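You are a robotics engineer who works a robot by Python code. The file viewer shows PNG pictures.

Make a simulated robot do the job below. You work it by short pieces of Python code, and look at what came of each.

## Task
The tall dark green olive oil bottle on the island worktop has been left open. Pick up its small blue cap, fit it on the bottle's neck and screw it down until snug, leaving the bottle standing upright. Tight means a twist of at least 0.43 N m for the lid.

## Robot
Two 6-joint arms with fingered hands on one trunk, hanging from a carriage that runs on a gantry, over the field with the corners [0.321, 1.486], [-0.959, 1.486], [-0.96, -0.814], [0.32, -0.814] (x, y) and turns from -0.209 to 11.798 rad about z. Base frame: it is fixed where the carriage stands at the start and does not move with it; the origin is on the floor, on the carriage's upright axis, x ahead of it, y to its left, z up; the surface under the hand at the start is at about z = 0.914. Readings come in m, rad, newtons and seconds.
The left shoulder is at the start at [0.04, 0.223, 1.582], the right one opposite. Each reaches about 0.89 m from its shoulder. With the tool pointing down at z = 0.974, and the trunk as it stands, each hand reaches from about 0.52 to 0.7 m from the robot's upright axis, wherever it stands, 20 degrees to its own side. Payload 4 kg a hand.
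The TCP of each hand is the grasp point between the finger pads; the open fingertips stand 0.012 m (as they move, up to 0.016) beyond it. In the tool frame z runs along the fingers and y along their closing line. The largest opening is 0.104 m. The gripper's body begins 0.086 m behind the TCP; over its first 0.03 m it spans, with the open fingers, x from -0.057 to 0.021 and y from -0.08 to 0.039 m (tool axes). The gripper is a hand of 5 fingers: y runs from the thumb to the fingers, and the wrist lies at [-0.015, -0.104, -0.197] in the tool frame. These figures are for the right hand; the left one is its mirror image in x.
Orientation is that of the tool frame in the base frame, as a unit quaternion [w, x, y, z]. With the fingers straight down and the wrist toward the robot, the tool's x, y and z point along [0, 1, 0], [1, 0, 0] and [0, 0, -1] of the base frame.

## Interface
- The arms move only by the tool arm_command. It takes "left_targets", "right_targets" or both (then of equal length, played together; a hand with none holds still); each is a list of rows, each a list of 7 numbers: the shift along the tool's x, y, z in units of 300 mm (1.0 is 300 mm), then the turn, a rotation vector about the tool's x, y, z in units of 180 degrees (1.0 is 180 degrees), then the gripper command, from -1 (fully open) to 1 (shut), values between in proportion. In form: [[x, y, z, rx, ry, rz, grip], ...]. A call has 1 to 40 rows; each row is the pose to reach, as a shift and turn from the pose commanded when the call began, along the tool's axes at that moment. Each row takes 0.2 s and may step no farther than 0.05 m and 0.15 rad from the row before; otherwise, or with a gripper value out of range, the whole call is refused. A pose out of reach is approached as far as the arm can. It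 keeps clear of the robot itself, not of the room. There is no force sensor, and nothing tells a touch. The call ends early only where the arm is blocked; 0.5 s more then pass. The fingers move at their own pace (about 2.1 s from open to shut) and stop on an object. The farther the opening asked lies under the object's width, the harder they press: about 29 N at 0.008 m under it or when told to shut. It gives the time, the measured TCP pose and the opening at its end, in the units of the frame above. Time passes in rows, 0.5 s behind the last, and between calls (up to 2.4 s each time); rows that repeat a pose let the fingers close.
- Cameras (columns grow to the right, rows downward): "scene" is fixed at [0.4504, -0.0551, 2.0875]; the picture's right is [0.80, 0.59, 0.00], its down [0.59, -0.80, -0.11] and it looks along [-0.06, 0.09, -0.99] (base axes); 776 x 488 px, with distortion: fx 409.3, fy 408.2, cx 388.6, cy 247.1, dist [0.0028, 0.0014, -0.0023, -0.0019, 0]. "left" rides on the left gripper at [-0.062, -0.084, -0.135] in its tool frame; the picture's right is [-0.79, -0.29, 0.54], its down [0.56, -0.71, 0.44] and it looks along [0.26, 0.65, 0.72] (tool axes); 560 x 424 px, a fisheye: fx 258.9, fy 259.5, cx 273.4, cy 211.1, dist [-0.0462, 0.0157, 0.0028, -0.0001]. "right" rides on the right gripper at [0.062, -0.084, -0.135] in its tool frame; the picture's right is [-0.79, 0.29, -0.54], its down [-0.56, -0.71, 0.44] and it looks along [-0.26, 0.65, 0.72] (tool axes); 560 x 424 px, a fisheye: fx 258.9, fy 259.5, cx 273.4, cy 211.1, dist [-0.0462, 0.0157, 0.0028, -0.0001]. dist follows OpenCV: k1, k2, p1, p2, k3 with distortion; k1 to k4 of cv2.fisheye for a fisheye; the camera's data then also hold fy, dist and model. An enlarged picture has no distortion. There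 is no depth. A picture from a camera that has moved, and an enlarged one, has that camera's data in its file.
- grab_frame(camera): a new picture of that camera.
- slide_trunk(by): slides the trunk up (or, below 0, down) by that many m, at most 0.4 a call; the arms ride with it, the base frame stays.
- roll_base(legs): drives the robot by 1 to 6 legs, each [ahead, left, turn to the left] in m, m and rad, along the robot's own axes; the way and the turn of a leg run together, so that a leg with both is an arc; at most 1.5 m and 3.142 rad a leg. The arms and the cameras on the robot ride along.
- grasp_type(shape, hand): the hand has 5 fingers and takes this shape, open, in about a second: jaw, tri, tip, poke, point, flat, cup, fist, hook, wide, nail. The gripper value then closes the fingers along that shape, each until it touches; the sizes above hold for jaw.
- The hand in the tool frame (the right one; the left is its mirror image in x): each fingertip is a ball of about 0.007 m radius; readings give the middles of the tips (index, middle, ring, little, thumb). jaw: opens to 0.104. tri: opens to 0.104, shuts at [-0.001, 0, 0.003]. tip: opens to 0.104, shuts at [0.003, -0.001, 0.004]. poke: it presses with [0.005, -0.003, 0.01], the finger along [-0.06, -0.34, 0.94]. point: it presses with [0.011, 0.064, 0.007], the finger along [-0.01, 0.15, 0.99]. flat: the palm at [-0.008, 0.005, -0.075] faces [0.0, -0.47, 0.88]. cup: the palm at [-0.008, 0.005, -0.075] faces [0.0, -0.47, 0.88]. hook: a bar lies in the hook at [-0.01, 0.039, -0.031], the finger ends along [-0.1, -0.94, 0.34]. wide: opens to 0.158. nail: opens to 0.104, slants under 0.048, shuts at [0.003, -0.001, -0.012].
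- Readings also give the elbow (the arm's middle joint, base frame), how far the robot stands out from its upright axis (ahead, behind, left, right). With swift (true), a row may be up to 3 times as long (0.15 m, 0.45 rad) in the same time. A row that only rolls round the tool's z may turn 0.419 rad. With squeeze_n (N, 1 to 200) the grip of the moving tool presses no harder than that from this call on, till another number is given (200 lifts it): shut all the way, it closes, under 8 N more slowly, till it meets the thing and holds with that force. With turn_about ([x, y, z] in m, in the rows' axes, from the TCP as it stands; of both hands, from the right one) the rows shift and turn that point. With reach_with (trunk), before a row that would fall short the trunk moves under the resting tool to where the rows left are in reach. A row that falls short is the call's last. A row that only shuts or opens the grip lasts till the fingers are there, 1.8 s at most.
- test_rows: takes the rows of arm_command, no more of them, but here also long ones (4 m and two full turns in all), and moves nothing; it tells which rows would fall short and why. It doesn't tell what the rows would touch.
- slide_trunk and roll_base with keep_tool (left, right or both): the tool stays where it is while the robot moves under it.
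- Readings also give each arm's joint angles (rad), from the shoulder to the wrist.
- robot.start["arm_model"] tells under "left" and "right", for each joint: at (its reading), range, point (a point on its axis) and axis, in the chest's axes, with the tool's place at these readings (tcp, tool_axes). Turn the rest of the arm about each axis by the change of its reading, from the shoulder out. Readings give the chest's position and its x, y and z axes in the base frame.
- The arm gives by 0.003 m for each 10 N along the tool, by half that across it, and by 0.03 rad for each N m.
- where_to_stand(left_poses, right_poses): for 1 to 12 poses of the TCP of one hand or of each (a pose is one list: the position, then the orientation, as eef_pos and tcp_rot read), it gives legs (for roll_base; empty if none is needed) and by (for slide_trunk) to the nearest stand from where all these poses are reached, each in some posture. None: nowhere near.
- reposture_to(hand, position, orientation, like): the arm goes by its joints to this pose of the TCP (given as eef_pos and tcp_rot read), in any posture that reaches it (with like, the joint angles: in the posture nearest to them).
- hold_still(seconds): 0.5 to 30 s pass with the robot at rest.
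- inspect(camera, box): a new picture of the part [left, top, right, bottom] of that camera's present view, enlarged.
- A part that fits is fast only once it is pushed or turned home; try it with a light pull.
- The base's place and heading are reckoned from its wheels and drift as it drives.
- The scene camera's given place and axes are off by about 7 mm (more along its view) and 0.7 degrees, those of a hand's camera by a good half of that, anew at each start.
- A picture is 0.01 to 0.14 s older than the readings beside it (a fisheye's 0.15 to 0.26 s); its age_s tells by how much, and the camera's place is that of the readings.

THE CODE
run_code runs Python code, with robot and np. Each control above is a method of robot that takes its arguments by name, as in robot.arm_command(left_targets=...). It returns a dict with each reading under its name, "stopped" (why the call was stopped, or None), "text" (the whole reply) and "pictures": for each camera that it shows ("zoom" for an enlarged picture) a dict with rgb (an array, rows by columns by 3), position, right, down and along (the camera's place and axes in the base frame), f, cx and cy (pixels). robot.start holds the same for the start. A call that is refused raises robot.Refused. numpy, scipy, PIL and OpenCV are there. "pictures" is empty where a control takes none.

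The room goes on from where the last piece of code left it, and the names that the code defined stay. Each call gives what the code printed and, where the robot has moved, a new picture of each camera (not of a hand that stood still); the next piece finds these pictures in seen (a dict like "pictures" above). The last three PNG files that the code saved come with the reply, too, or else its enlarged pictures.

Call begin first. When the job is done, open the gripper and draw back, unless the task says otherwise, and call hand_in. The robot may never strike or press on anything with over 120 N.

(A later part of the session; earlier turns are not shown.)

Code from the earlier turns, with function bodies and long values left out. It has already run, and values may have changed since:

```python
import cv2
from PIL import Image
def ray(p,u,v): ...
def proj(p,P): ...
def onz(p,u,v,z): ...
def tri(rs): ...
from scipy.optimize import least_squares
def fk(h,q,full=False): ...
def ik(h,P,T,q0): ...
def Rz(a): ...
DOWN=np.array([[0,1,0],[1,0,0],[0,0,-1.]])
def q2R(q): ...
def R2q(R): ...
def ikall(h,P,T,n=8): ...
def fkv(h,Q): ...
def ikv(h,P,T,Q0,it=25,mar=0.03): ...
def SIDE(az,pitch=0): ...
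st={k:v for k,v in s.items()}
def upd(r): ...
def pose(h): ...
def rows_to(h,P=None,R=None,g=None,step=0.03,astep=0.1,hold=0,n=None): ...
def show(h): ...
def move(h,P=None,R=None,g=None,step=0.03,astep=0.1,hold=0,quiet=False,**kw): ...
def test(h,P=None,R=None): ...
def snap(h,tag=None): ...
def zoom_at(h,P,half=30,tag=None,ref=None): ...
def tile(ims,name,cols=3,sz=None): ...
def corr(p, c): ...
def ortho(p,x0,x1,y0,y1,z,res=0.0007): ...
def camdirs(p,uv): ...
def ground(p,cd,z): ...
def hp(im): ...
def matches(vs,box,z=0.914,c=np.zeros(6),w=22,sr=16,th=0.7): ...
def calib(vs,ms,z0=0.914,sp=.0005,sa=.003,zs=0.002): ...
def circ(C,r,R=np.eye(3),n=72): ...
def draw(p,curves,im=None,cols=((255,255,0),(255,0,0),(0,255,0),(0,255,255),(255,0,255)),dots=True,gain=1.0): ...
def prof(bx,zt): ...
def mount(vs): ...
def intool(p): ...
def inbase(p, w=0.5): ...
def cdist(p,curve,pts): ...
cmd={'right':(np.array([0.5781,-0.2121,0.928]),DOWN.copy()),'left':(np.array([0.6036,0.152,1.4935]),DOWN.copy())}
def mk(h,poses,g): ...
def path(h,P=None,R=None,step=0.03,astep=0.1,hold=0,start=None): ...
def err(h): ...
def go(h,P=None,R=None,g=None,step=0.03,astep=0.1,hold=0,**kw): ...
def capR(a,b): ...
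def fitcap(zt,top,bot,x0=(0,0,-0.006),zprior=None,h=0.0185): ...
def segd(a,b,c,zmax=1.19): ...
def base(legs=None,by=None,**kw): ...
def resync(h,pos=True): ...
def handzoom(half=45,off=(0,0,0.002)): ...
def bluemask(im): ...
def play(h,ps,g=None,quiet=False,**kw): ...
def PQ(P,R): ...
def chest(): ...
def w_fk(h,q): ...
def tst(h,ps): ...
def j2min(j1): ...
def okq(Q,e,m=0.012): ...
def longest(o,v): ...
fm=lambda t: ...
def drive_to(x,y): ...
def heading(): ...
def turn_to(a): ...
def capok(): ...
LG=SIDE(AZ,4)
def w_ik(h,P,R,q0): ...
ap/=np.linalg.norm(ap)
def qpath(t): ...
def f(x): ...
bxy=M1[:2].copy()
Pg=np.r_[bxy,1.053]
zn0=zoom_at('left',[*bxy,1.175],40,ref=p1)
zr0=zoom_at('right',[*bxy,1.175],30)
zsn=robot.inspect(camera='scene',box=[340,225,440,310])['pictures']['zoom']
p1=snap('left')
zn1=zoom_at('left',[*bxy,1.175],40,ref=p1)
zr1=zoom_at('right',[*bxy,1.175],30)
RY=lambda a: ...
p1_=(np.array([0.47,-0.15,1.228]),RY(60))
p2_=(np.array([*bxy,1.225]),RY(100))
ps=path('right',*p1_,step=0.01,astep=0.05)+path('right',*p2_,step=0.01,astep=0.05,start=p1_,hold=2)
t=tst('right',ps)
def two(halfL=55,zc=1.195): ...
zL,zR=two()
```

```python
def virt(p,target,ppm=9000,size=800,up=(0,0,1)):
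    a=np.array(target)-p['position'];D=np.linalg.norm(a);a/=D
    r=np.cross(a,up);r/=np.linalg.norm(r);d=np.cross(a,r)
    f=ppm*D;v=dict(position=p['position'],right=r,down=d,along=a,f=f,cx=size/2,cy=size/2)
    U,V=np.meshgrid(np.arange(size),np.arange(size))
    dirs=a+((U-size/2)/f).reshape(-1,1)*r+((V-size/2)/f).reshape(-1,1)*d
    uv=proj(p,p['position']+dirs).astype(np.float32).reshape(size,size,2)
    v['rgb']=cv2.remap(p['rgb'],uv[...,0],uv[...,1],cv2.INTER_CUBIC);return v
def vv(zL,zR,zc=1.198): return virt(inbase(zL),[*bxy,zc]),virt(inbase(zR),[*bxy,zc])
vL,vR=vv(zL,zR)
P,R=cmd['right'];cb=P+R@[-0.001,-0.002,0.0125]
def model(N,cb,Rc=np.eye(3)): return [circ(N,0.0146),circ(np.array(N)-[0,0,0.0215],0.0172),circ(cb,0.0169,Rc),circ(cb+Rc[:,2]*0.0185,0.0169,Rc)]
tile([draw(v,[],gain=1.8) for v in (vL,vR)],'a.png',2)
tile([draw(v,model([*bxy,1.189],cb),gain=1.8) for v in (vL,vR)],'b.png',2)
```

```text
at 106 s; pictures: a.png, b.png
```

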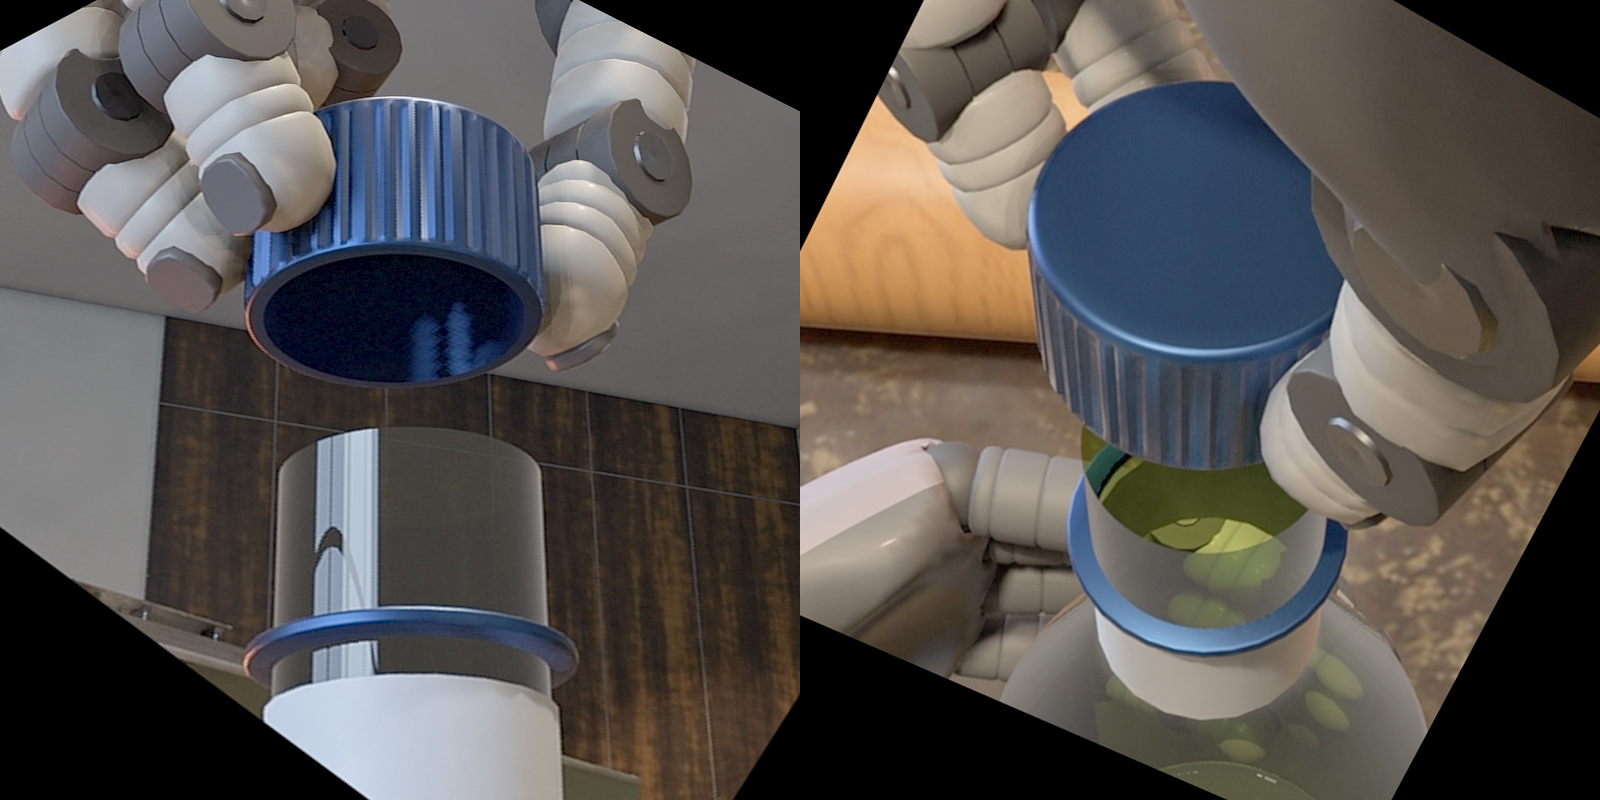

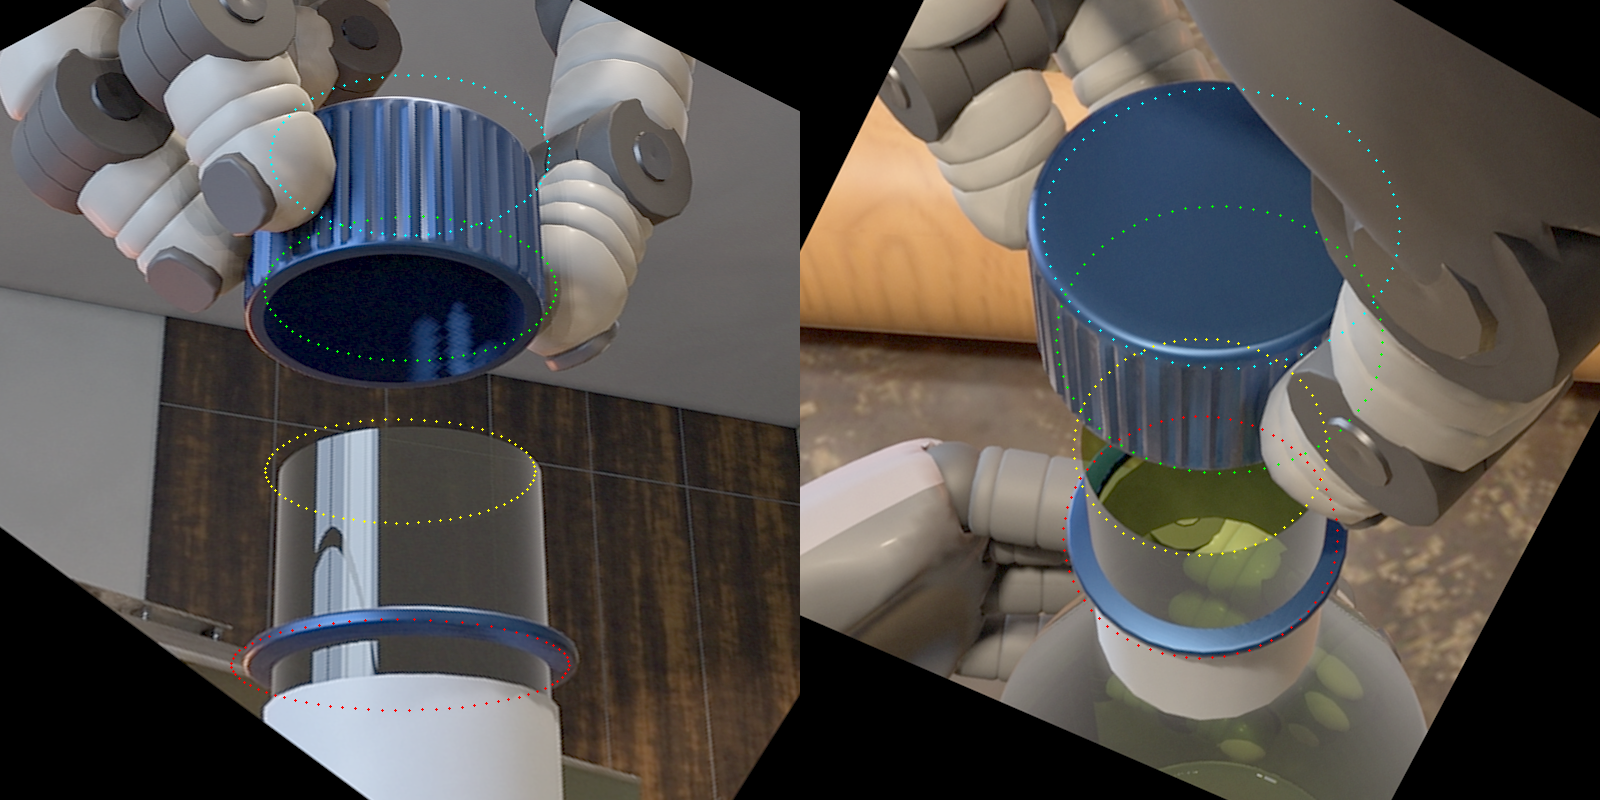

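```python
def jointfit(vL,vR,L,Rr,N0,cb0,verbose=True):
    def cams(x): return corr(vL,np.r_[x[8:11],0,0,0]),corr(vR,np.r_[x[11:14],0,0,0])
    def curves(x):
        N=x[:3];cb=x[3:6];Rc=capR(x[6],x[7]);rn,rr,rc,h,dr=x[14:19]
        return dict(mouth=circ(N,rn,n=150),ring=circ(N-[0,0,dr],rr,n=150),bot=circ(cb,rc,Rc,n=150),top=circ(cb+Rc[:,2]*h,rc-0.0003,Rc,n=150))
    x0=np.r_[N0,cb0,0,0,np.zeros(6),0.0142,0.0170,0.0169,0.0185,0.0205]
    sg=np.r_[[1]*6,.2,.2,[.002]*6,.0003,.0003,.0002,.0005,.001]
    def f(x):
        cv_=curves(x);r=[]
        for cam,D in zip(cams(x),(L,Rr)):
            for k,pts in D.items(): r.append(cdist(cam,cv_[k],pts)/1.5)
        return np.r_[np.concatenate(r),(x-x0)/sg]
    r=least_squares(f,x0,x_scale=np.minimum(sg,1e-3)*np.r_[[1]*6,30,30,[1]*11]);x=r.x
    print('neck',x[:3],'cap bottom',x[3:6],'diff mm',((x[3:6]-x[:3])*1000).round(2),'tilt deg',np.degrees(x[6:8]).round(2),'dims',x[14:],'cams',x[8:14],'rms',np.sqrt((r.fun**2).mean()).round(2))
    tile([draw(c,list(curves(x).values()),gain=1.8) for c in cams(x)],'b.png',2)
    return x
sh=lambda pts:[(u-800,v) for u,v in pts]
L=dict(mouth=[(279,470),(290,452),(320,437),(378,428),(430,427),(490,436),(525,450),(541,470)],ring=[(244,663),(579,660),(260,640),(565,638)],
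 bot=[(245,312),(255,342),(290,369),(340,384),(395,388),(450,383),(500,367),(535,338),(544,310),(395,241),(310,255),(480,254)],top=[(335,103),(395,96),(450,103),(500,123),(525,145)])
Rr=dict(mouth=sh([(1081,440),(1087,475),(1105,508),(1140,537),(1200,553),(1250,548),(1290,527)]),ring=sh([(1067,535),(1075,575),(1100,613),(1140,641),(1200,654),(1260,645),(1305,617),(1337,577),(1347,538)]),
 bot=sh([(1050,378),(1075,418),(1120,449),(1165,465),(1210,470),(1255,464)]),top=sh([(1028,215),(1037,175),(1062,137),(1100,108),(1150,87),(1200,81),(1235,83),(1037,262),(1075,315),(1140,352),(1200,362),(1260,354)]))
xf=jointfit(vL,vR,L,Rr,[*bxy,1.189],cb)
```

```text
neck [ 0.4269 -0.0234  1.1909] cap bottom [ 0.4273 -0.0216  1.2104] diff mm [ 0.46  1.76 19.43] tilt deg [0.43 0.25] dims [0.0143 0.0171 0.0171 0.0188 0.0203] cams [ 0.0006 -0.0021  0.0012 -0.0002  0.0008  0.0024] rms 0.65
at 106 s; pictures: b.png
```

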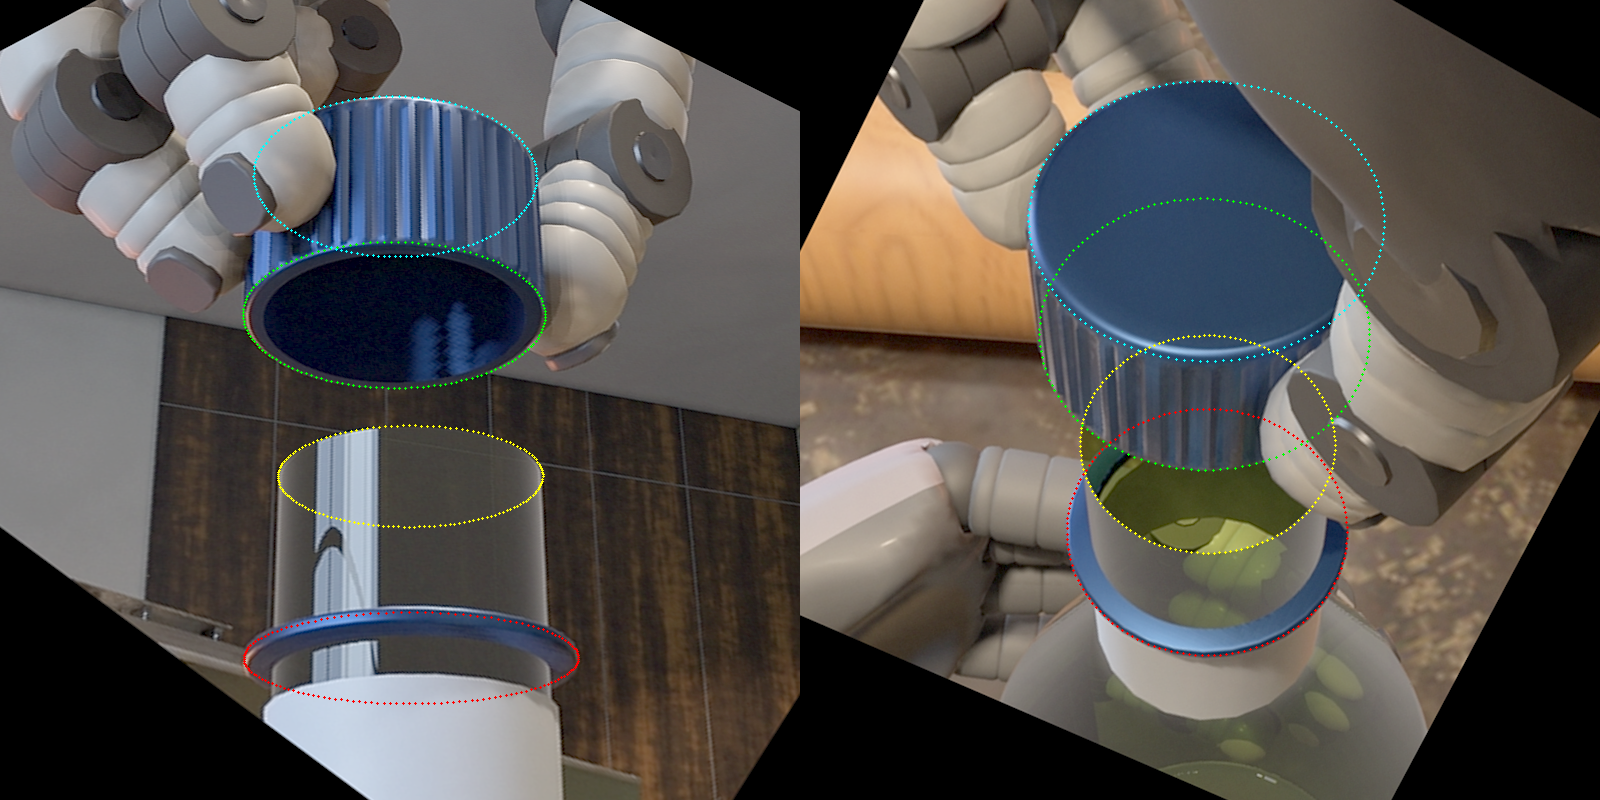

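```python
go('right',cmd['right'][0]+[-0.00046,-0.00176,-0.0164],step=0.004,hold=2);capok()
zL,zR=two(zc=1.19);vL,vR=vv(zL,zR,1.19)
tile([draw(v,[],gain=1.8) for v in (vL,vR)],'a.png',2)
```

```text
right cmd [ 0.4266 -0.0233  1.2086] err mm [-0.2  0.1 -0.1] rad [ 0.002  0.    -0.   ] open 0.0312 q [0.927, -0.138, 0.0, 1.326, 0.487, -1.864, -0.799] t 107.9
opening 0.0312
at 108 s; pictures: scene, right, a.png
```

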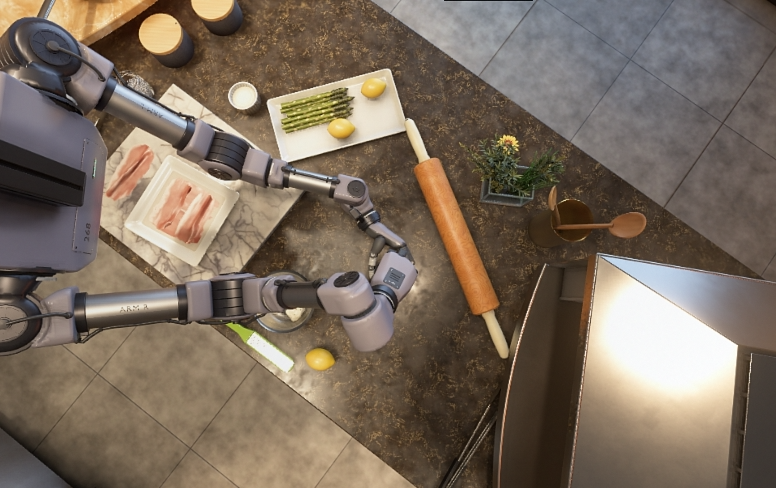

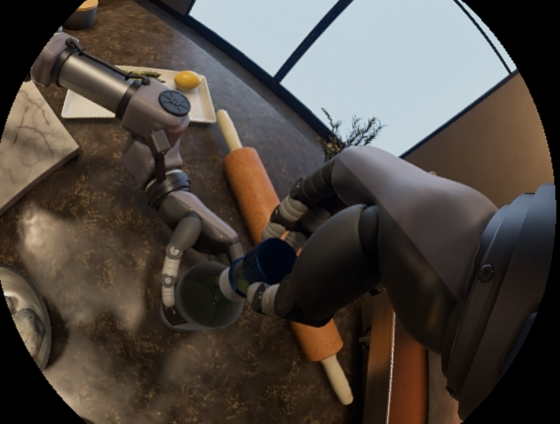

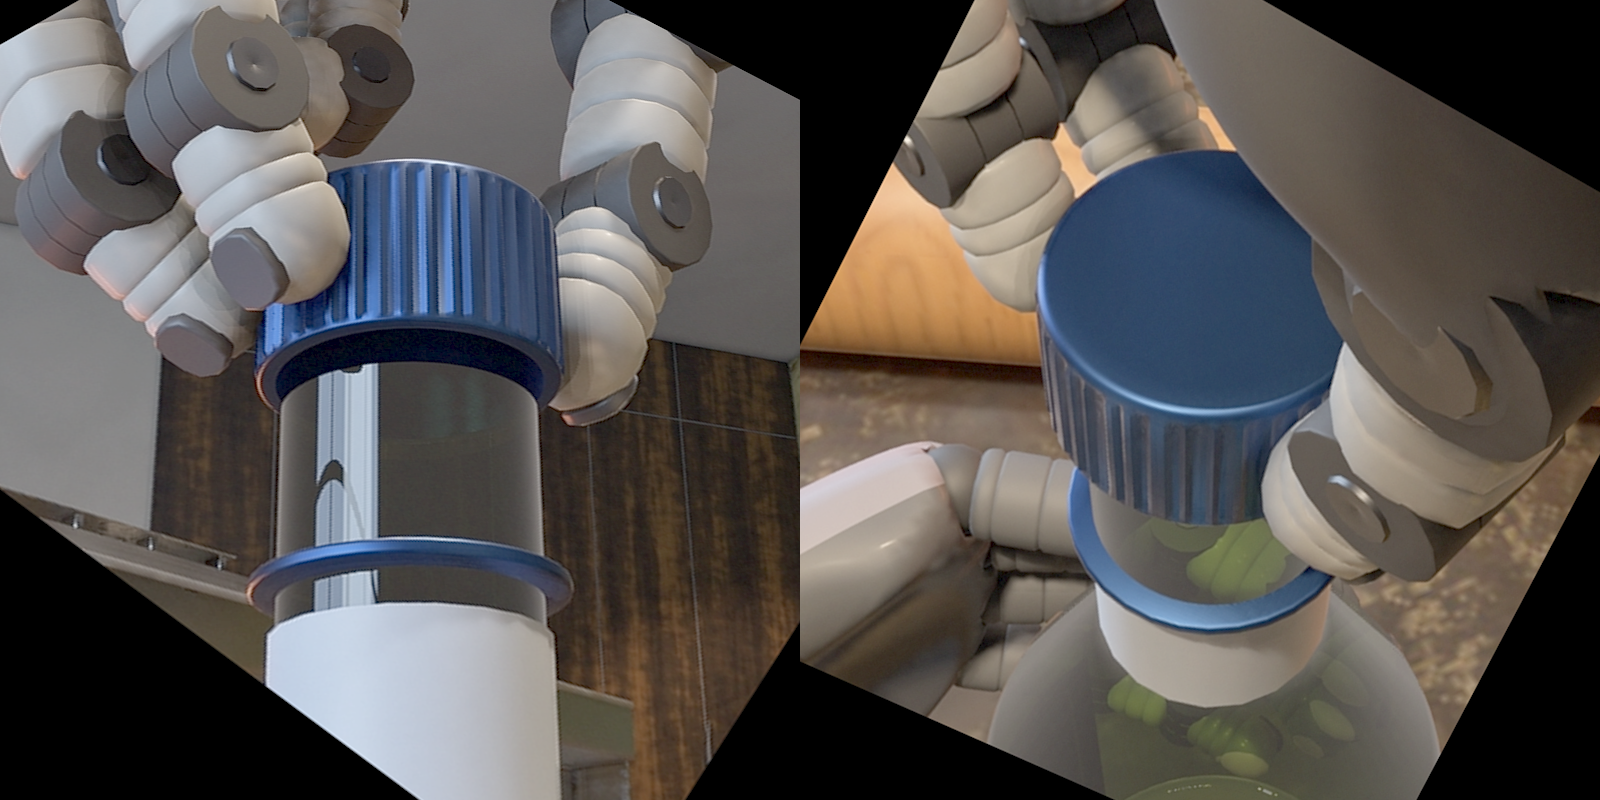

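```python
refL=inbase(zL);uL,vL_=proj(p1,[*bxy,1.185])[0]
boxL=[int(uL-50),int(vL_-50),int(uL+50),int(vL_+50)]
def lview(size=560,ppm=8000,zc=1.183):
    z=robot.inspect(camera='left',box=boxL)['pictures']['zoom']
    for k in('position','right','down','along'): z[k]=refL[k]
    return virt(z,[0.4266,-0.0228,zc],ppm,size)
ims=[];imr=[]
for k in range(3):
    go('right',cmd['right'][0]+[0,0,-0.003],step=0.0015,hold=1);capok()
    ims.append(draw(lview(),[],gain=1.8));h_=handzoom(45);imr.append(draw(h_,[],gain=1.8));print(bluemask(h_['rgb']))
tile(ims+imr,'a.png',3)
```

```text
right cmd [ 0.4266 -0.0233  1.2056] err mm [-0.2 -0.6 -0.3] rad [ 0.002  0.    -0.   ] open 0.0312 q [0.922, -0.138, 0.0, 1.328, 0.485, -1.861, -0.801] t 109.0
opening 0.0312
([114, 122, 323, 288, 54721], [297.7, 261.1])
right cmd [ 0.4266 -0.0233  1.2026] err mm [-1.6  0.6 -0.2] rad [ 0.002  0.002 -0.   ] open 0.0312 q [0.918, -0.138, 0.0, 1.325, 0.485, -1.855, -0.806] t 110.1
opening 0.0312
([114, 122, 323, 288, 54713], [297.6, 261.1])
right cmd [ 0.4266 -0.0233  1.1996] err mm [-1.8  1.1  1.1] rad [ 0.002  0.    -0.   ] open 0.0312 q [0.915, -0.14, 0.0, 1.321, 0.482, -1.848, -0.81] t 111.2
opening 0.0312
([114, 122, 323, 288, 54677], [297.7, 261.1])
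at 111 s; pictures: scene, right, a.png
```

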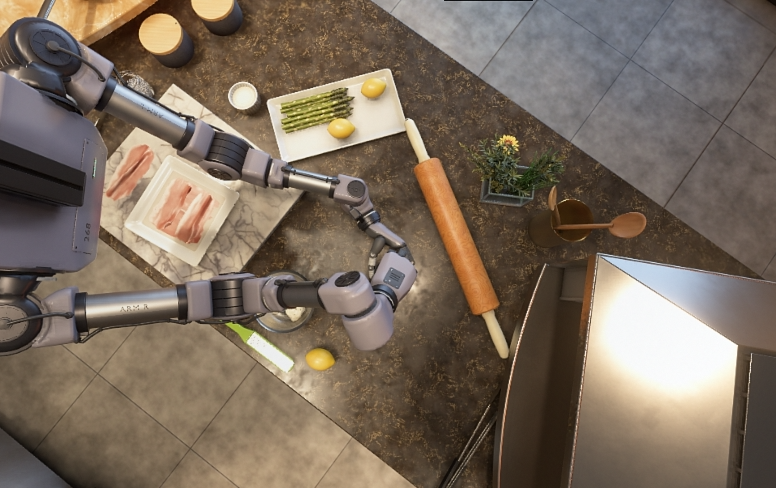

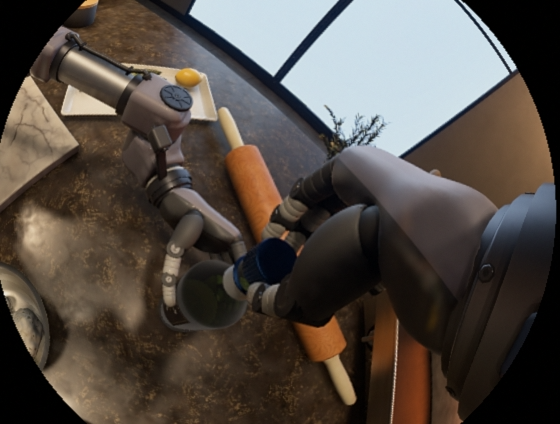

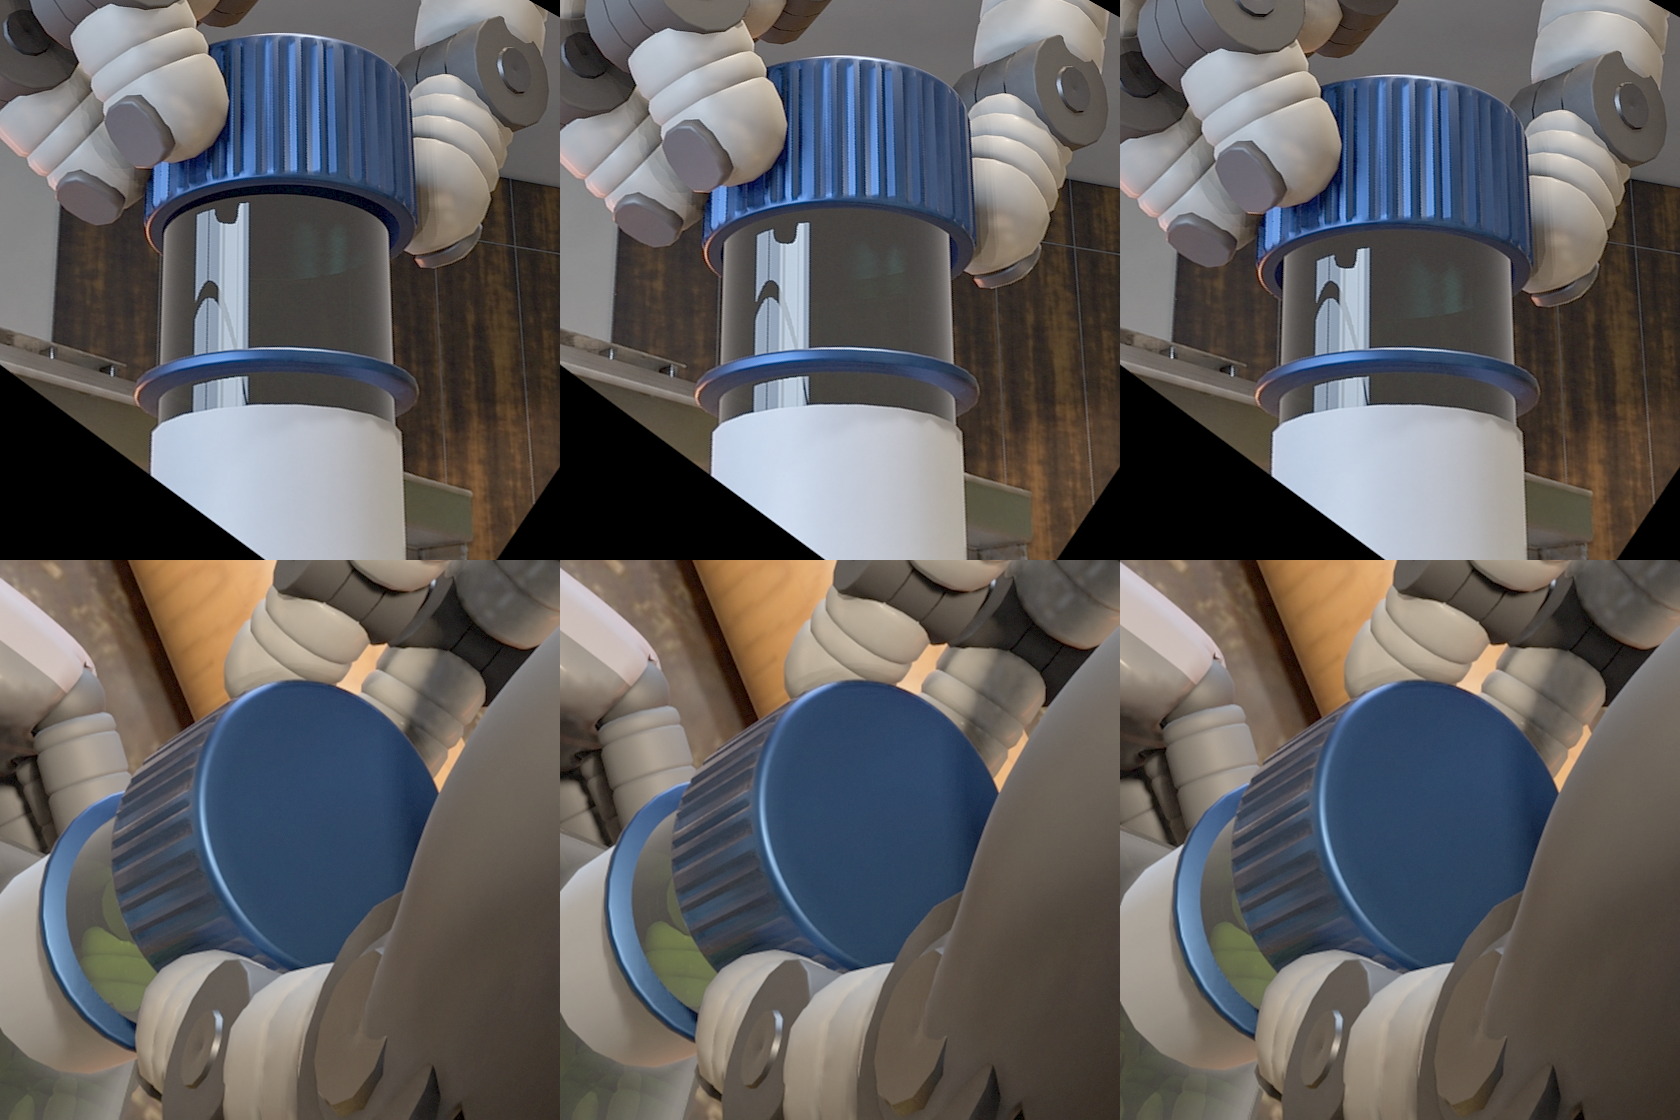

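```python
def captop(v):
    # rows of the cap's top edge and the ring's top edge in the middle columns
    f=cv2.GaussianBlur(v['rgb'],(0,0),1).astype(float);c=f[:,270:300].mean(1)
    b=(c[:,2]>1.35*c[:,0]+3)
    d=np.diff(np.r_[0,b.astype(int),0]);return list(zip(np.where(d==1)[0].tolist(),np.where(d==-1)[0].tolist()))
ims=[];imr=[]
for k in range(3):
    go('right',cmd['right'][0]+[0,0,-0.0025],step=0.00125,hold=1);capok()
    v=lview();ims.append(draw(v,[],gain=1.8));h_=handzoom(45);imr.append(draw(h_,[],gain=1.8));print(bluemask(h_['rgb']),captop(v))
tile(ims+imr,'a.png',3)
```

```text
right cmd [ 0.4266 -0.0233  1.1971] err mm [-1.8 -0.8 -0.3] rad [ 0.002  0.002 -0.   ] open 0.0312 q [0.908, -0.136, 0.0, 1.325, 0.483, -1.847, -0.812] t 112.3
opening 0.0312
([115, 122, 322, 288, 54618], [298.0, 261.0]) [(100, 254), (349, 372)]
right cmd [ 0.4266 -0.0233  1.1946] err mm [-0.6  0.6 -0. ] rad [ 0.002  0.    -0.   ] open 0.0312 q [0.906, -0.136, 0.0, 1.321, 0.482, -1.843, -0.815] t 113.4
opening 0.0312
([114, 122, 323, 288, 54644], [298.0, 261.1]) [(116, 272), (349, 372)]
right cmd [ 0.4266 -0.0233  1.1921] err mm [-0.6 -0.3  1.1] rad [ 0.002  0.002 -0.   ] open 0.0312 q [0.902, -0.136, 0.0, 1.318, 0.482, -1.838, -0.819] t 114.5
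opening 0.0312
([115, 121, 322, 289, 54764], [298.0, 260.5]) [(133, 290), (346, 347), (348, 372)]
at 114 s; pictures: scene, right, a.png
```

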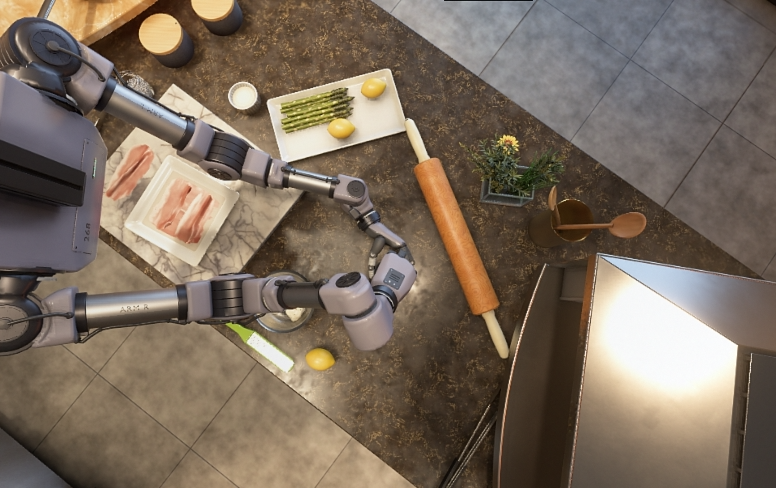

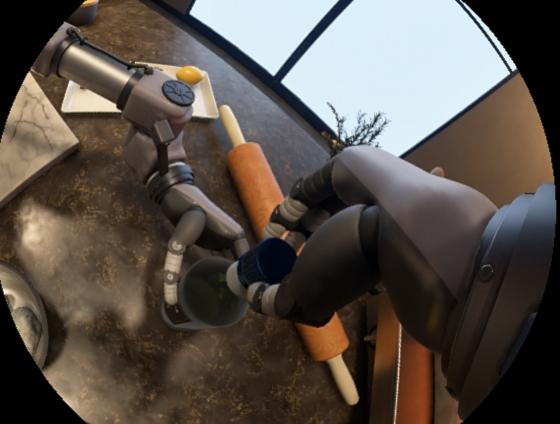

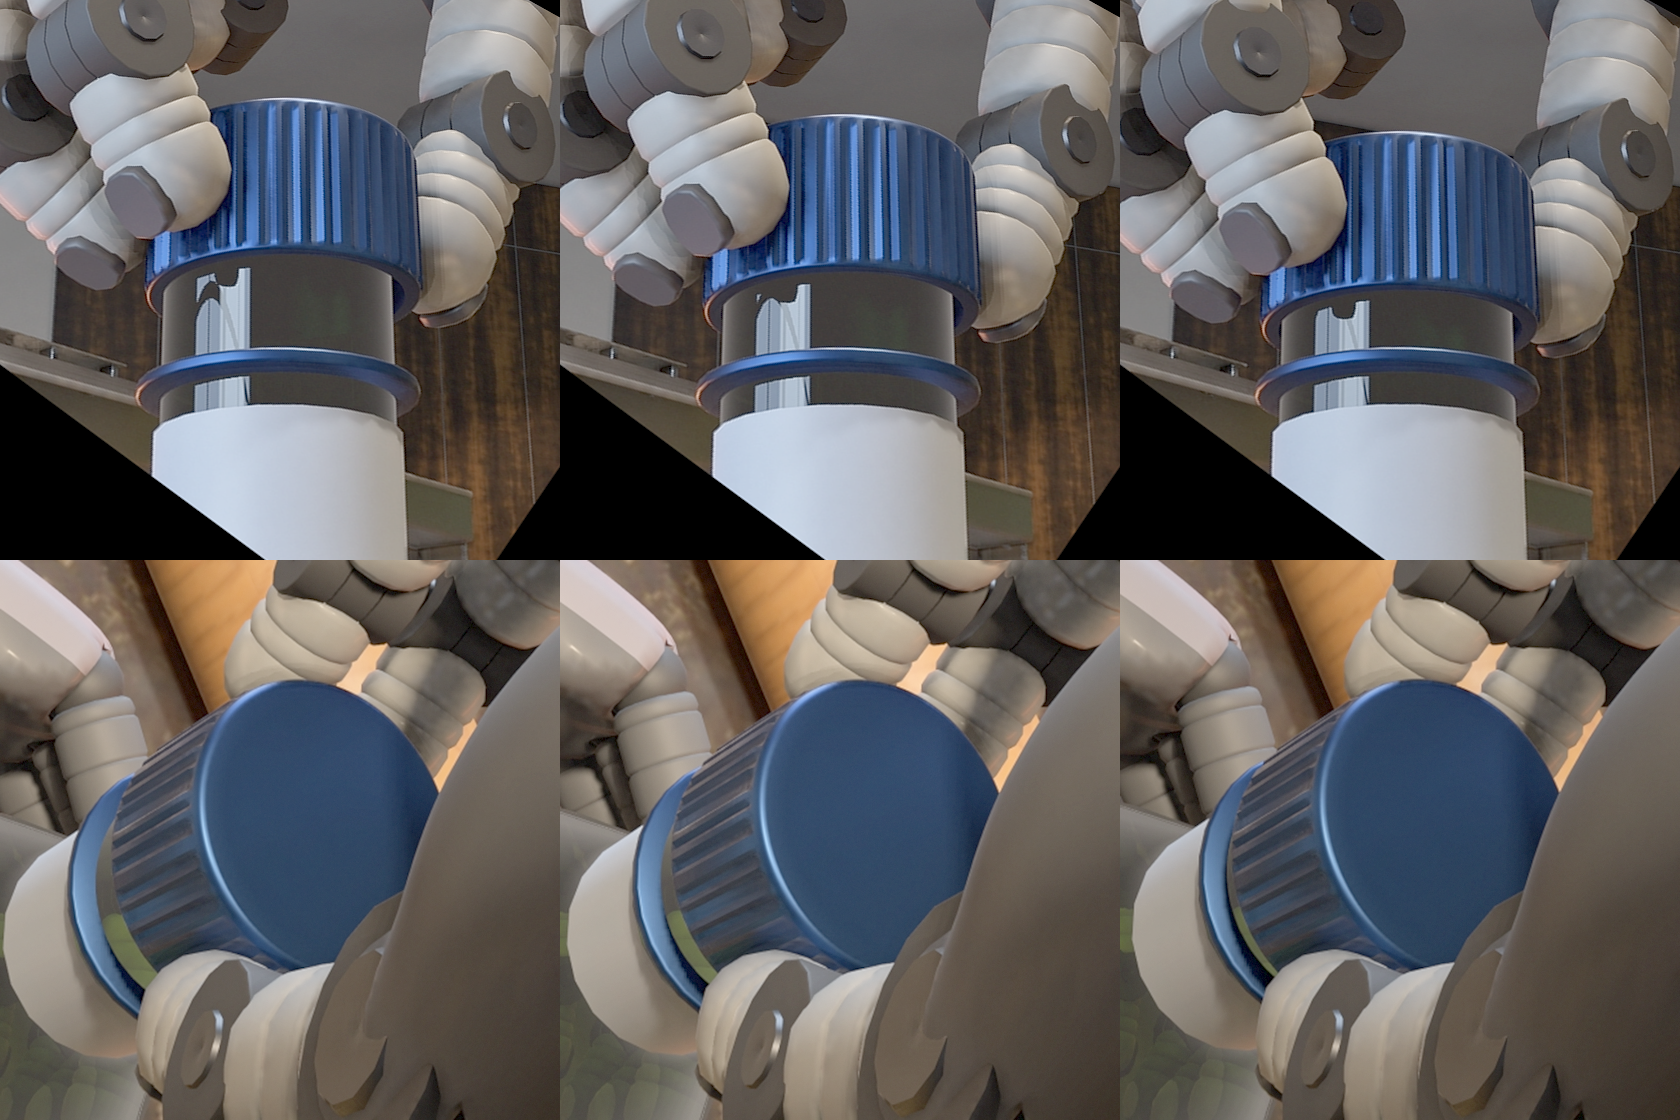

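```python
ims=[];imr=[];prev=290
for k in range(3):
    go('right',cmd['right'][0]+[0,0,-0.0015],step=0.00075,hold=1);capok()
    v=lview();ims.append(draw(v,[],gain=1.8));h_=handzoom(45);imr.append(draw(h_,[],gain=1.8));ct_=captop(v);print(bluemask(h_['rgb']),ct_,st['right_fingertips'])
    if ct_[0][1]-prev<4: break
    prev=ct_[0][1]
tile(ims+imr,'a.png',len(ims))
```

```text
right cmd [ 0.4266 -0.0233  1.1906] err mm [-0.4 -0.3  1. ] rad [ 0.002  0.    -0.   ] open 0.0311 q [0.899, -0.136, 0.0, 1.321, 0.482, -1.836, -0.819] t 115.6
opening 0.0311
([120, 119, 319, 289, 54360], [301.8, 258.0]) [(139, 298), (348, 372)] [[0.0064, 0.0222, 0.0038], [-0.0104, 0.0211, 0.0043], [-0.0267, -0.006, -0.0605], [-0.0425, -0.0076, -0.0676], [-0.0005, -0.0227, 0.0022]]
right cmd [ 0.4266 -0.0233  1.1891] err mm [ 0.  -0.2  2.1] rad [ 0.002  0.    -0.   ] open 0.0308 q [0.899, -0.136, 0.0, 1.319, 0.482, -1.834, -0.82] t 116.7
opening 0.0308
([119, 117, 322, 290, 55029], [301.8, 256.9]) [(140, 298), (348, 372)] [[0.0075, 0.0207, 0.0038], [-0.0097, 0.0202, 0.0026], [-0.0277, -0.0054, -0.0619], [-0.0423, -0.0085, -0.0682], [-0.0007, -0.0213, 0.0017]]
at 117 s; pictures: scene, a.png
```

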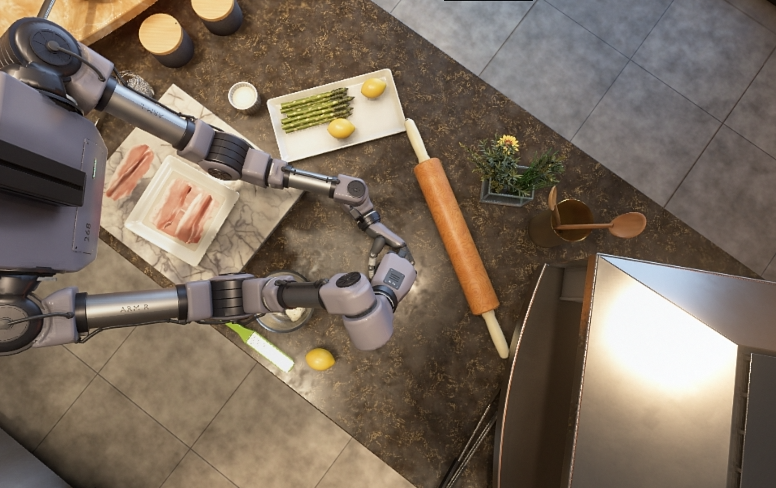

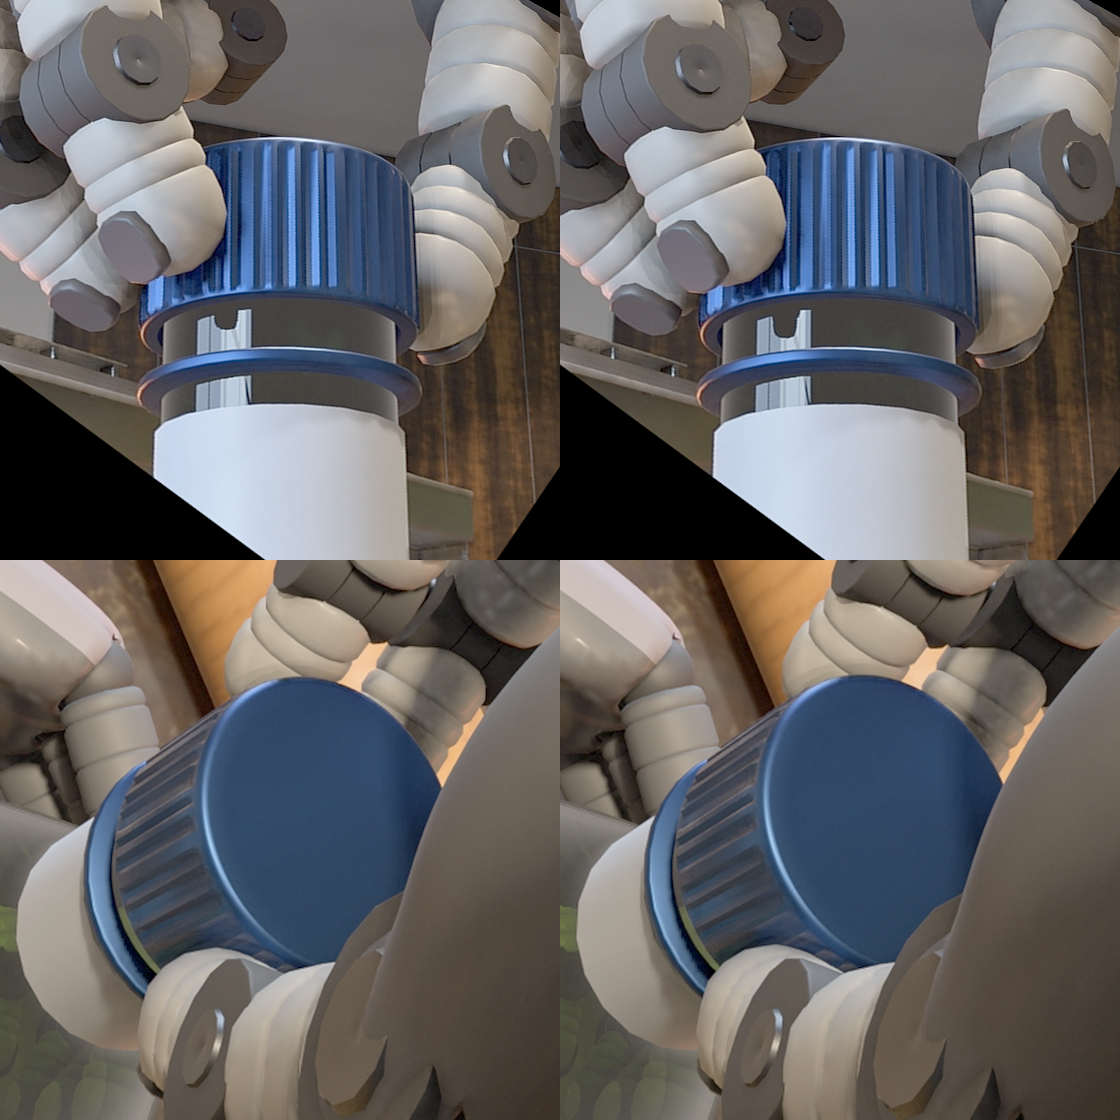

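```python
OFF=np.array([-0.001,-0.0003,0])
C=cmd['right'][0]+cmd['right'][1]@OFF;print(C)
def at(a,z): 
    R=RY(a);P=C-R@OFF;P[2]=z;return P,R
def arc(a0,a1,z0,z1,da=5):
    n=int(np.ceil(abs(a1-a0)/da));return [at(a0+(a1-a0)*i/n,z0+(z1-z0)*i/n) for i in range(1,n+1)]
print(tst('right',arc(100,50,1.189,1.185))[:300])
print(tst('right',arc(100,145,1.189,1.189))[:300])
ims=[];imr=[]
a=100;z=1.1891
for k,a1 in enumerate((86,72,58)):
    ps=arc(a,a1,z,z-0.0001,3.5);play('right',ps+ps[-1:],**({'squeeze_n':8} if k==0 else {}));a=a1;z-=0.0001
    v=lview();ims.append(draw(v,[],gain=1.8));h_=handzoom(45);imr.append(draw(h_,[],gain=1.8));print(bluemask(h_['rgb']),captop(v),st['right_fingertips'],st['left_opening'])
tile(ims+imr,'a.png',len(ims))
```

```text
[ 0.4276 -0.0235  1.1891]
every row is in reach
right fingertips at the last pose, as now bent (base frame): [[0.434, -0.001, 1.181], [0.447, -0.012, 1.182], [0.444, -0.043, 1.247], [0.453, -0.055, 1.253], [0.412, -0.039, 1.183]]
every row is in reach
right fingertips at the last pose, as now bent (base frame): [[0.405, -0.017, 1.185], [0.414, -0.003, 1.186], [0.445, -0.004, 1.251], [0.456, 0.006, 1.257], [0.444, -0.036, 1.187]]
right cmd [ 0.4267 -0.0231  1.189 ] err mm [-0.6 -0.2  2.1] rad [ 0.006 -0.002  0.004] open 0.0288 q [0.836, -0.18, 0.0, 1.422, 0.332, -1.773, -0.639] t 118.2
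([122, 117, 320, 287, 55192], [299.5, 257.3]) [(141, 299), (348, 372)] [[0.0075, 0.0207, 0.0038], [-0.0097, 0.0202, 0.0026], [-0.0273, -0.0034, -0.065], [-0.0421, -0.0069, -0.0707], [-0.0002, -0.0216, 0.003]] 0.067
right cmd [ 0.4268 -0.0229  1.1889] err mm [-1.3  1.1  0.9] rad [ 0.01  -0.004  0.003] open 0.0289 q [0.785, -0.237, 0.0, 1.487, 0.147, -1.709, -0.466] t 119.7
([89, 118, 353, 316, 62727], [279.4, 263.4]) [(142, 301), (349, 372)] [[0.0075, 0.0207, 0.0038], [-0.0097, 0.0202, 0.0026], [-0.0273, -0.0034, -0.065], [-0.0421, -0.0069, -0.0707], [-0.0002, -0.0216, 0.003]] 0.067
right cmd [ 0.4269 -0.0227  1.1888] err mm [-0.9  1.1  1.1] rad [ 0.004 -0.001  0.004] open 0.0283 q [0.756, -0.304, 0.0, 1.508, -0.059, -1.648, -0.288] t 121.2
([118, 117, 321, 285, 56900], [292.0, 257.0]) [(142, 302), (347, 372)] [[0.0075, 0.0207, 0.0038], [-0.0097, 0.0202, 0.0035], [-0.0273, -0.0034, -0.065], [-0.0421, -0.0069, -0.0707], [-0.0002, -0.0216, 0.003]] 0.0689
at 121 s; pictures: scene, right, a.png
```

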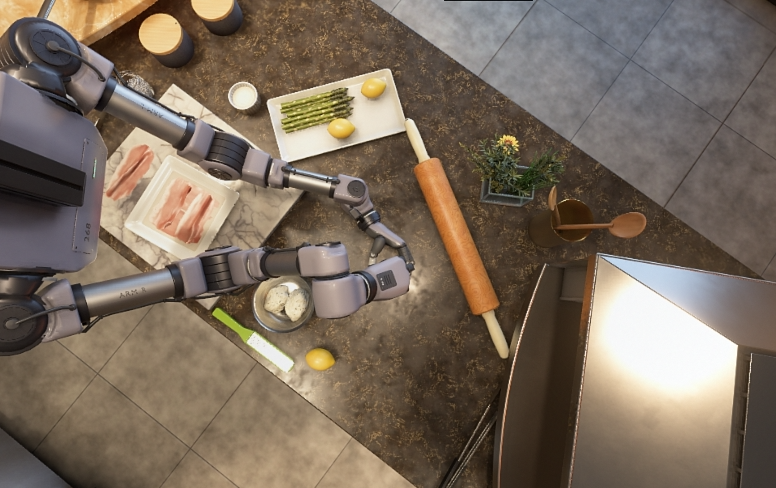

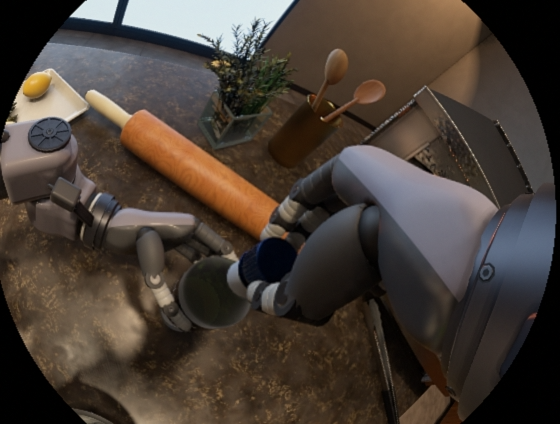

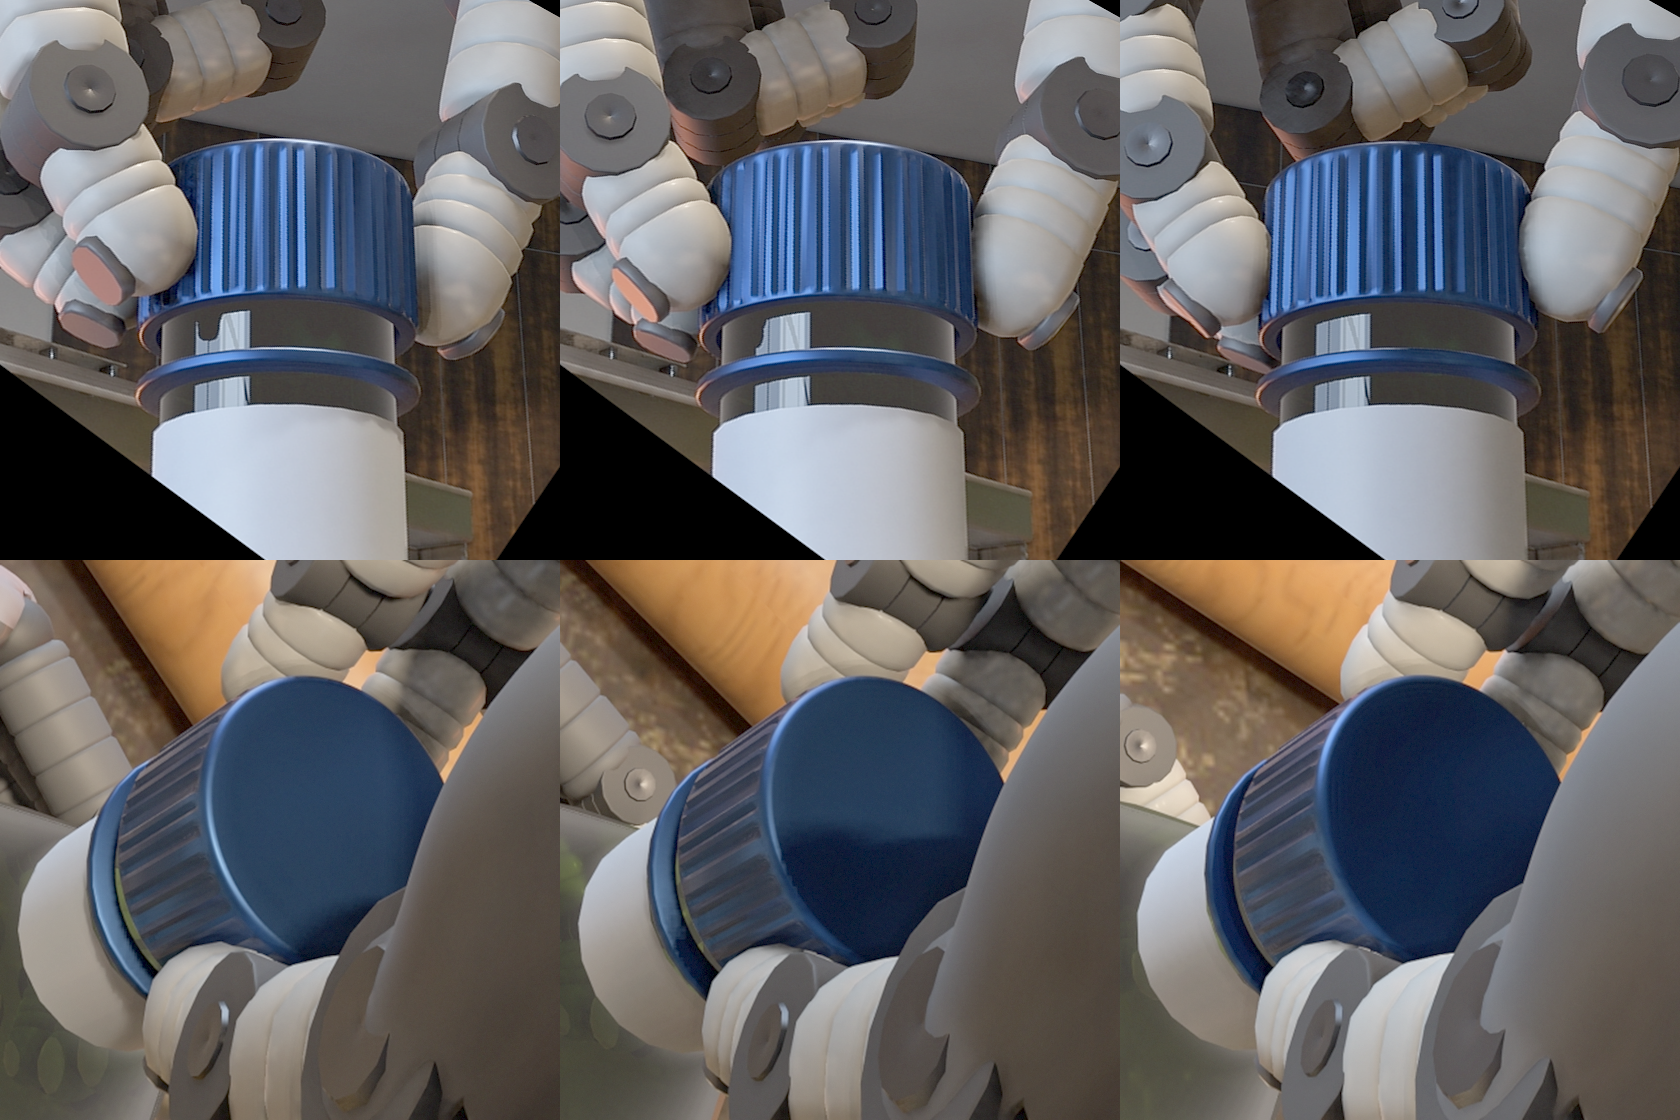

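```python
go('right',at(58,1.190)[0],hold=0,quiet=True)
go('right',g=-0.05,hold=3)
def label():
    return robot.grab_frame(camera='left')['pictures']['left']['rgb']
v0=lview();l0=label();r0=handzoom(70,(0,0,0.02));print(captop(v0))
go('left',g=1,hold=5,squeeze_n=16);print(st['left_fingertips'])
v1=lview();l1=label();r1=handzoom(70,(0,0,0.02));print(captop(v1))
go('left',g=1,hold=5,squeeze_n=28);print(st['left_fingertips'])
v2=lview();l2=label();r2=handzoom(70,(0,0,0.02));print(captop(v2))
tile([draw(v,[],gain=1.8) for v in (v0,v1,v2,r0,r1,r2)],'a.png',3)
tile([l0,l1,l2],'b.png',3)
```

```text
right cmd [ 0.4269 -0.0227  1.19  ] err mm [-1.5 -0.1  0.5] rad [ 0.004 -0.001  0.005] open 0.0548 q [0.756, -0.304, 0.0, 1.506, -0.059, -1.649, -0.288] t 124.4
[(142, 301), (347, 371)]
left cmd [ 0.4301 -0.0243  1.053 ] err mm [ 1.4 -0.7  0.2] rad [ 0.004 -0.001 -0.001] open 0.063 q [0.618, -0.237, 0.0, 0.801, 1.433, -0.775, -0.182] t 126.1
[[-0.0095, 0.0358, 0.0046], [0.0098, 0.0371, 0.004], [0.0295, 0.0388, -0.0002], [0.0514, 0.0353, -0.0119], [0.0, -0.0436, 0.0034]]
[(140, 300), (345, 370)]
left cmd [ 0.4301 -0.0243  1.053 ] err mm [ 1.3 -0.5  0.2] rad [ 0.004 -0.001 -0.001] open 0.0602 q [0.618, -0.237, 0.0, 0.801, 1.433, -0.775, -0.183] t 127.8
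[[-0.0095, 0.0358, 0.0046], [0.0098, 0.0371, 0.004], [0.0289, 0.0387, -0.0005], [0.0507, 0.0346, -0.0128], [-0.0014, -0.0421, 0.0026]]
[(139, 299), (344, 369)]
at 128 s; pictures: scene, right, left, a.png, b.png
```

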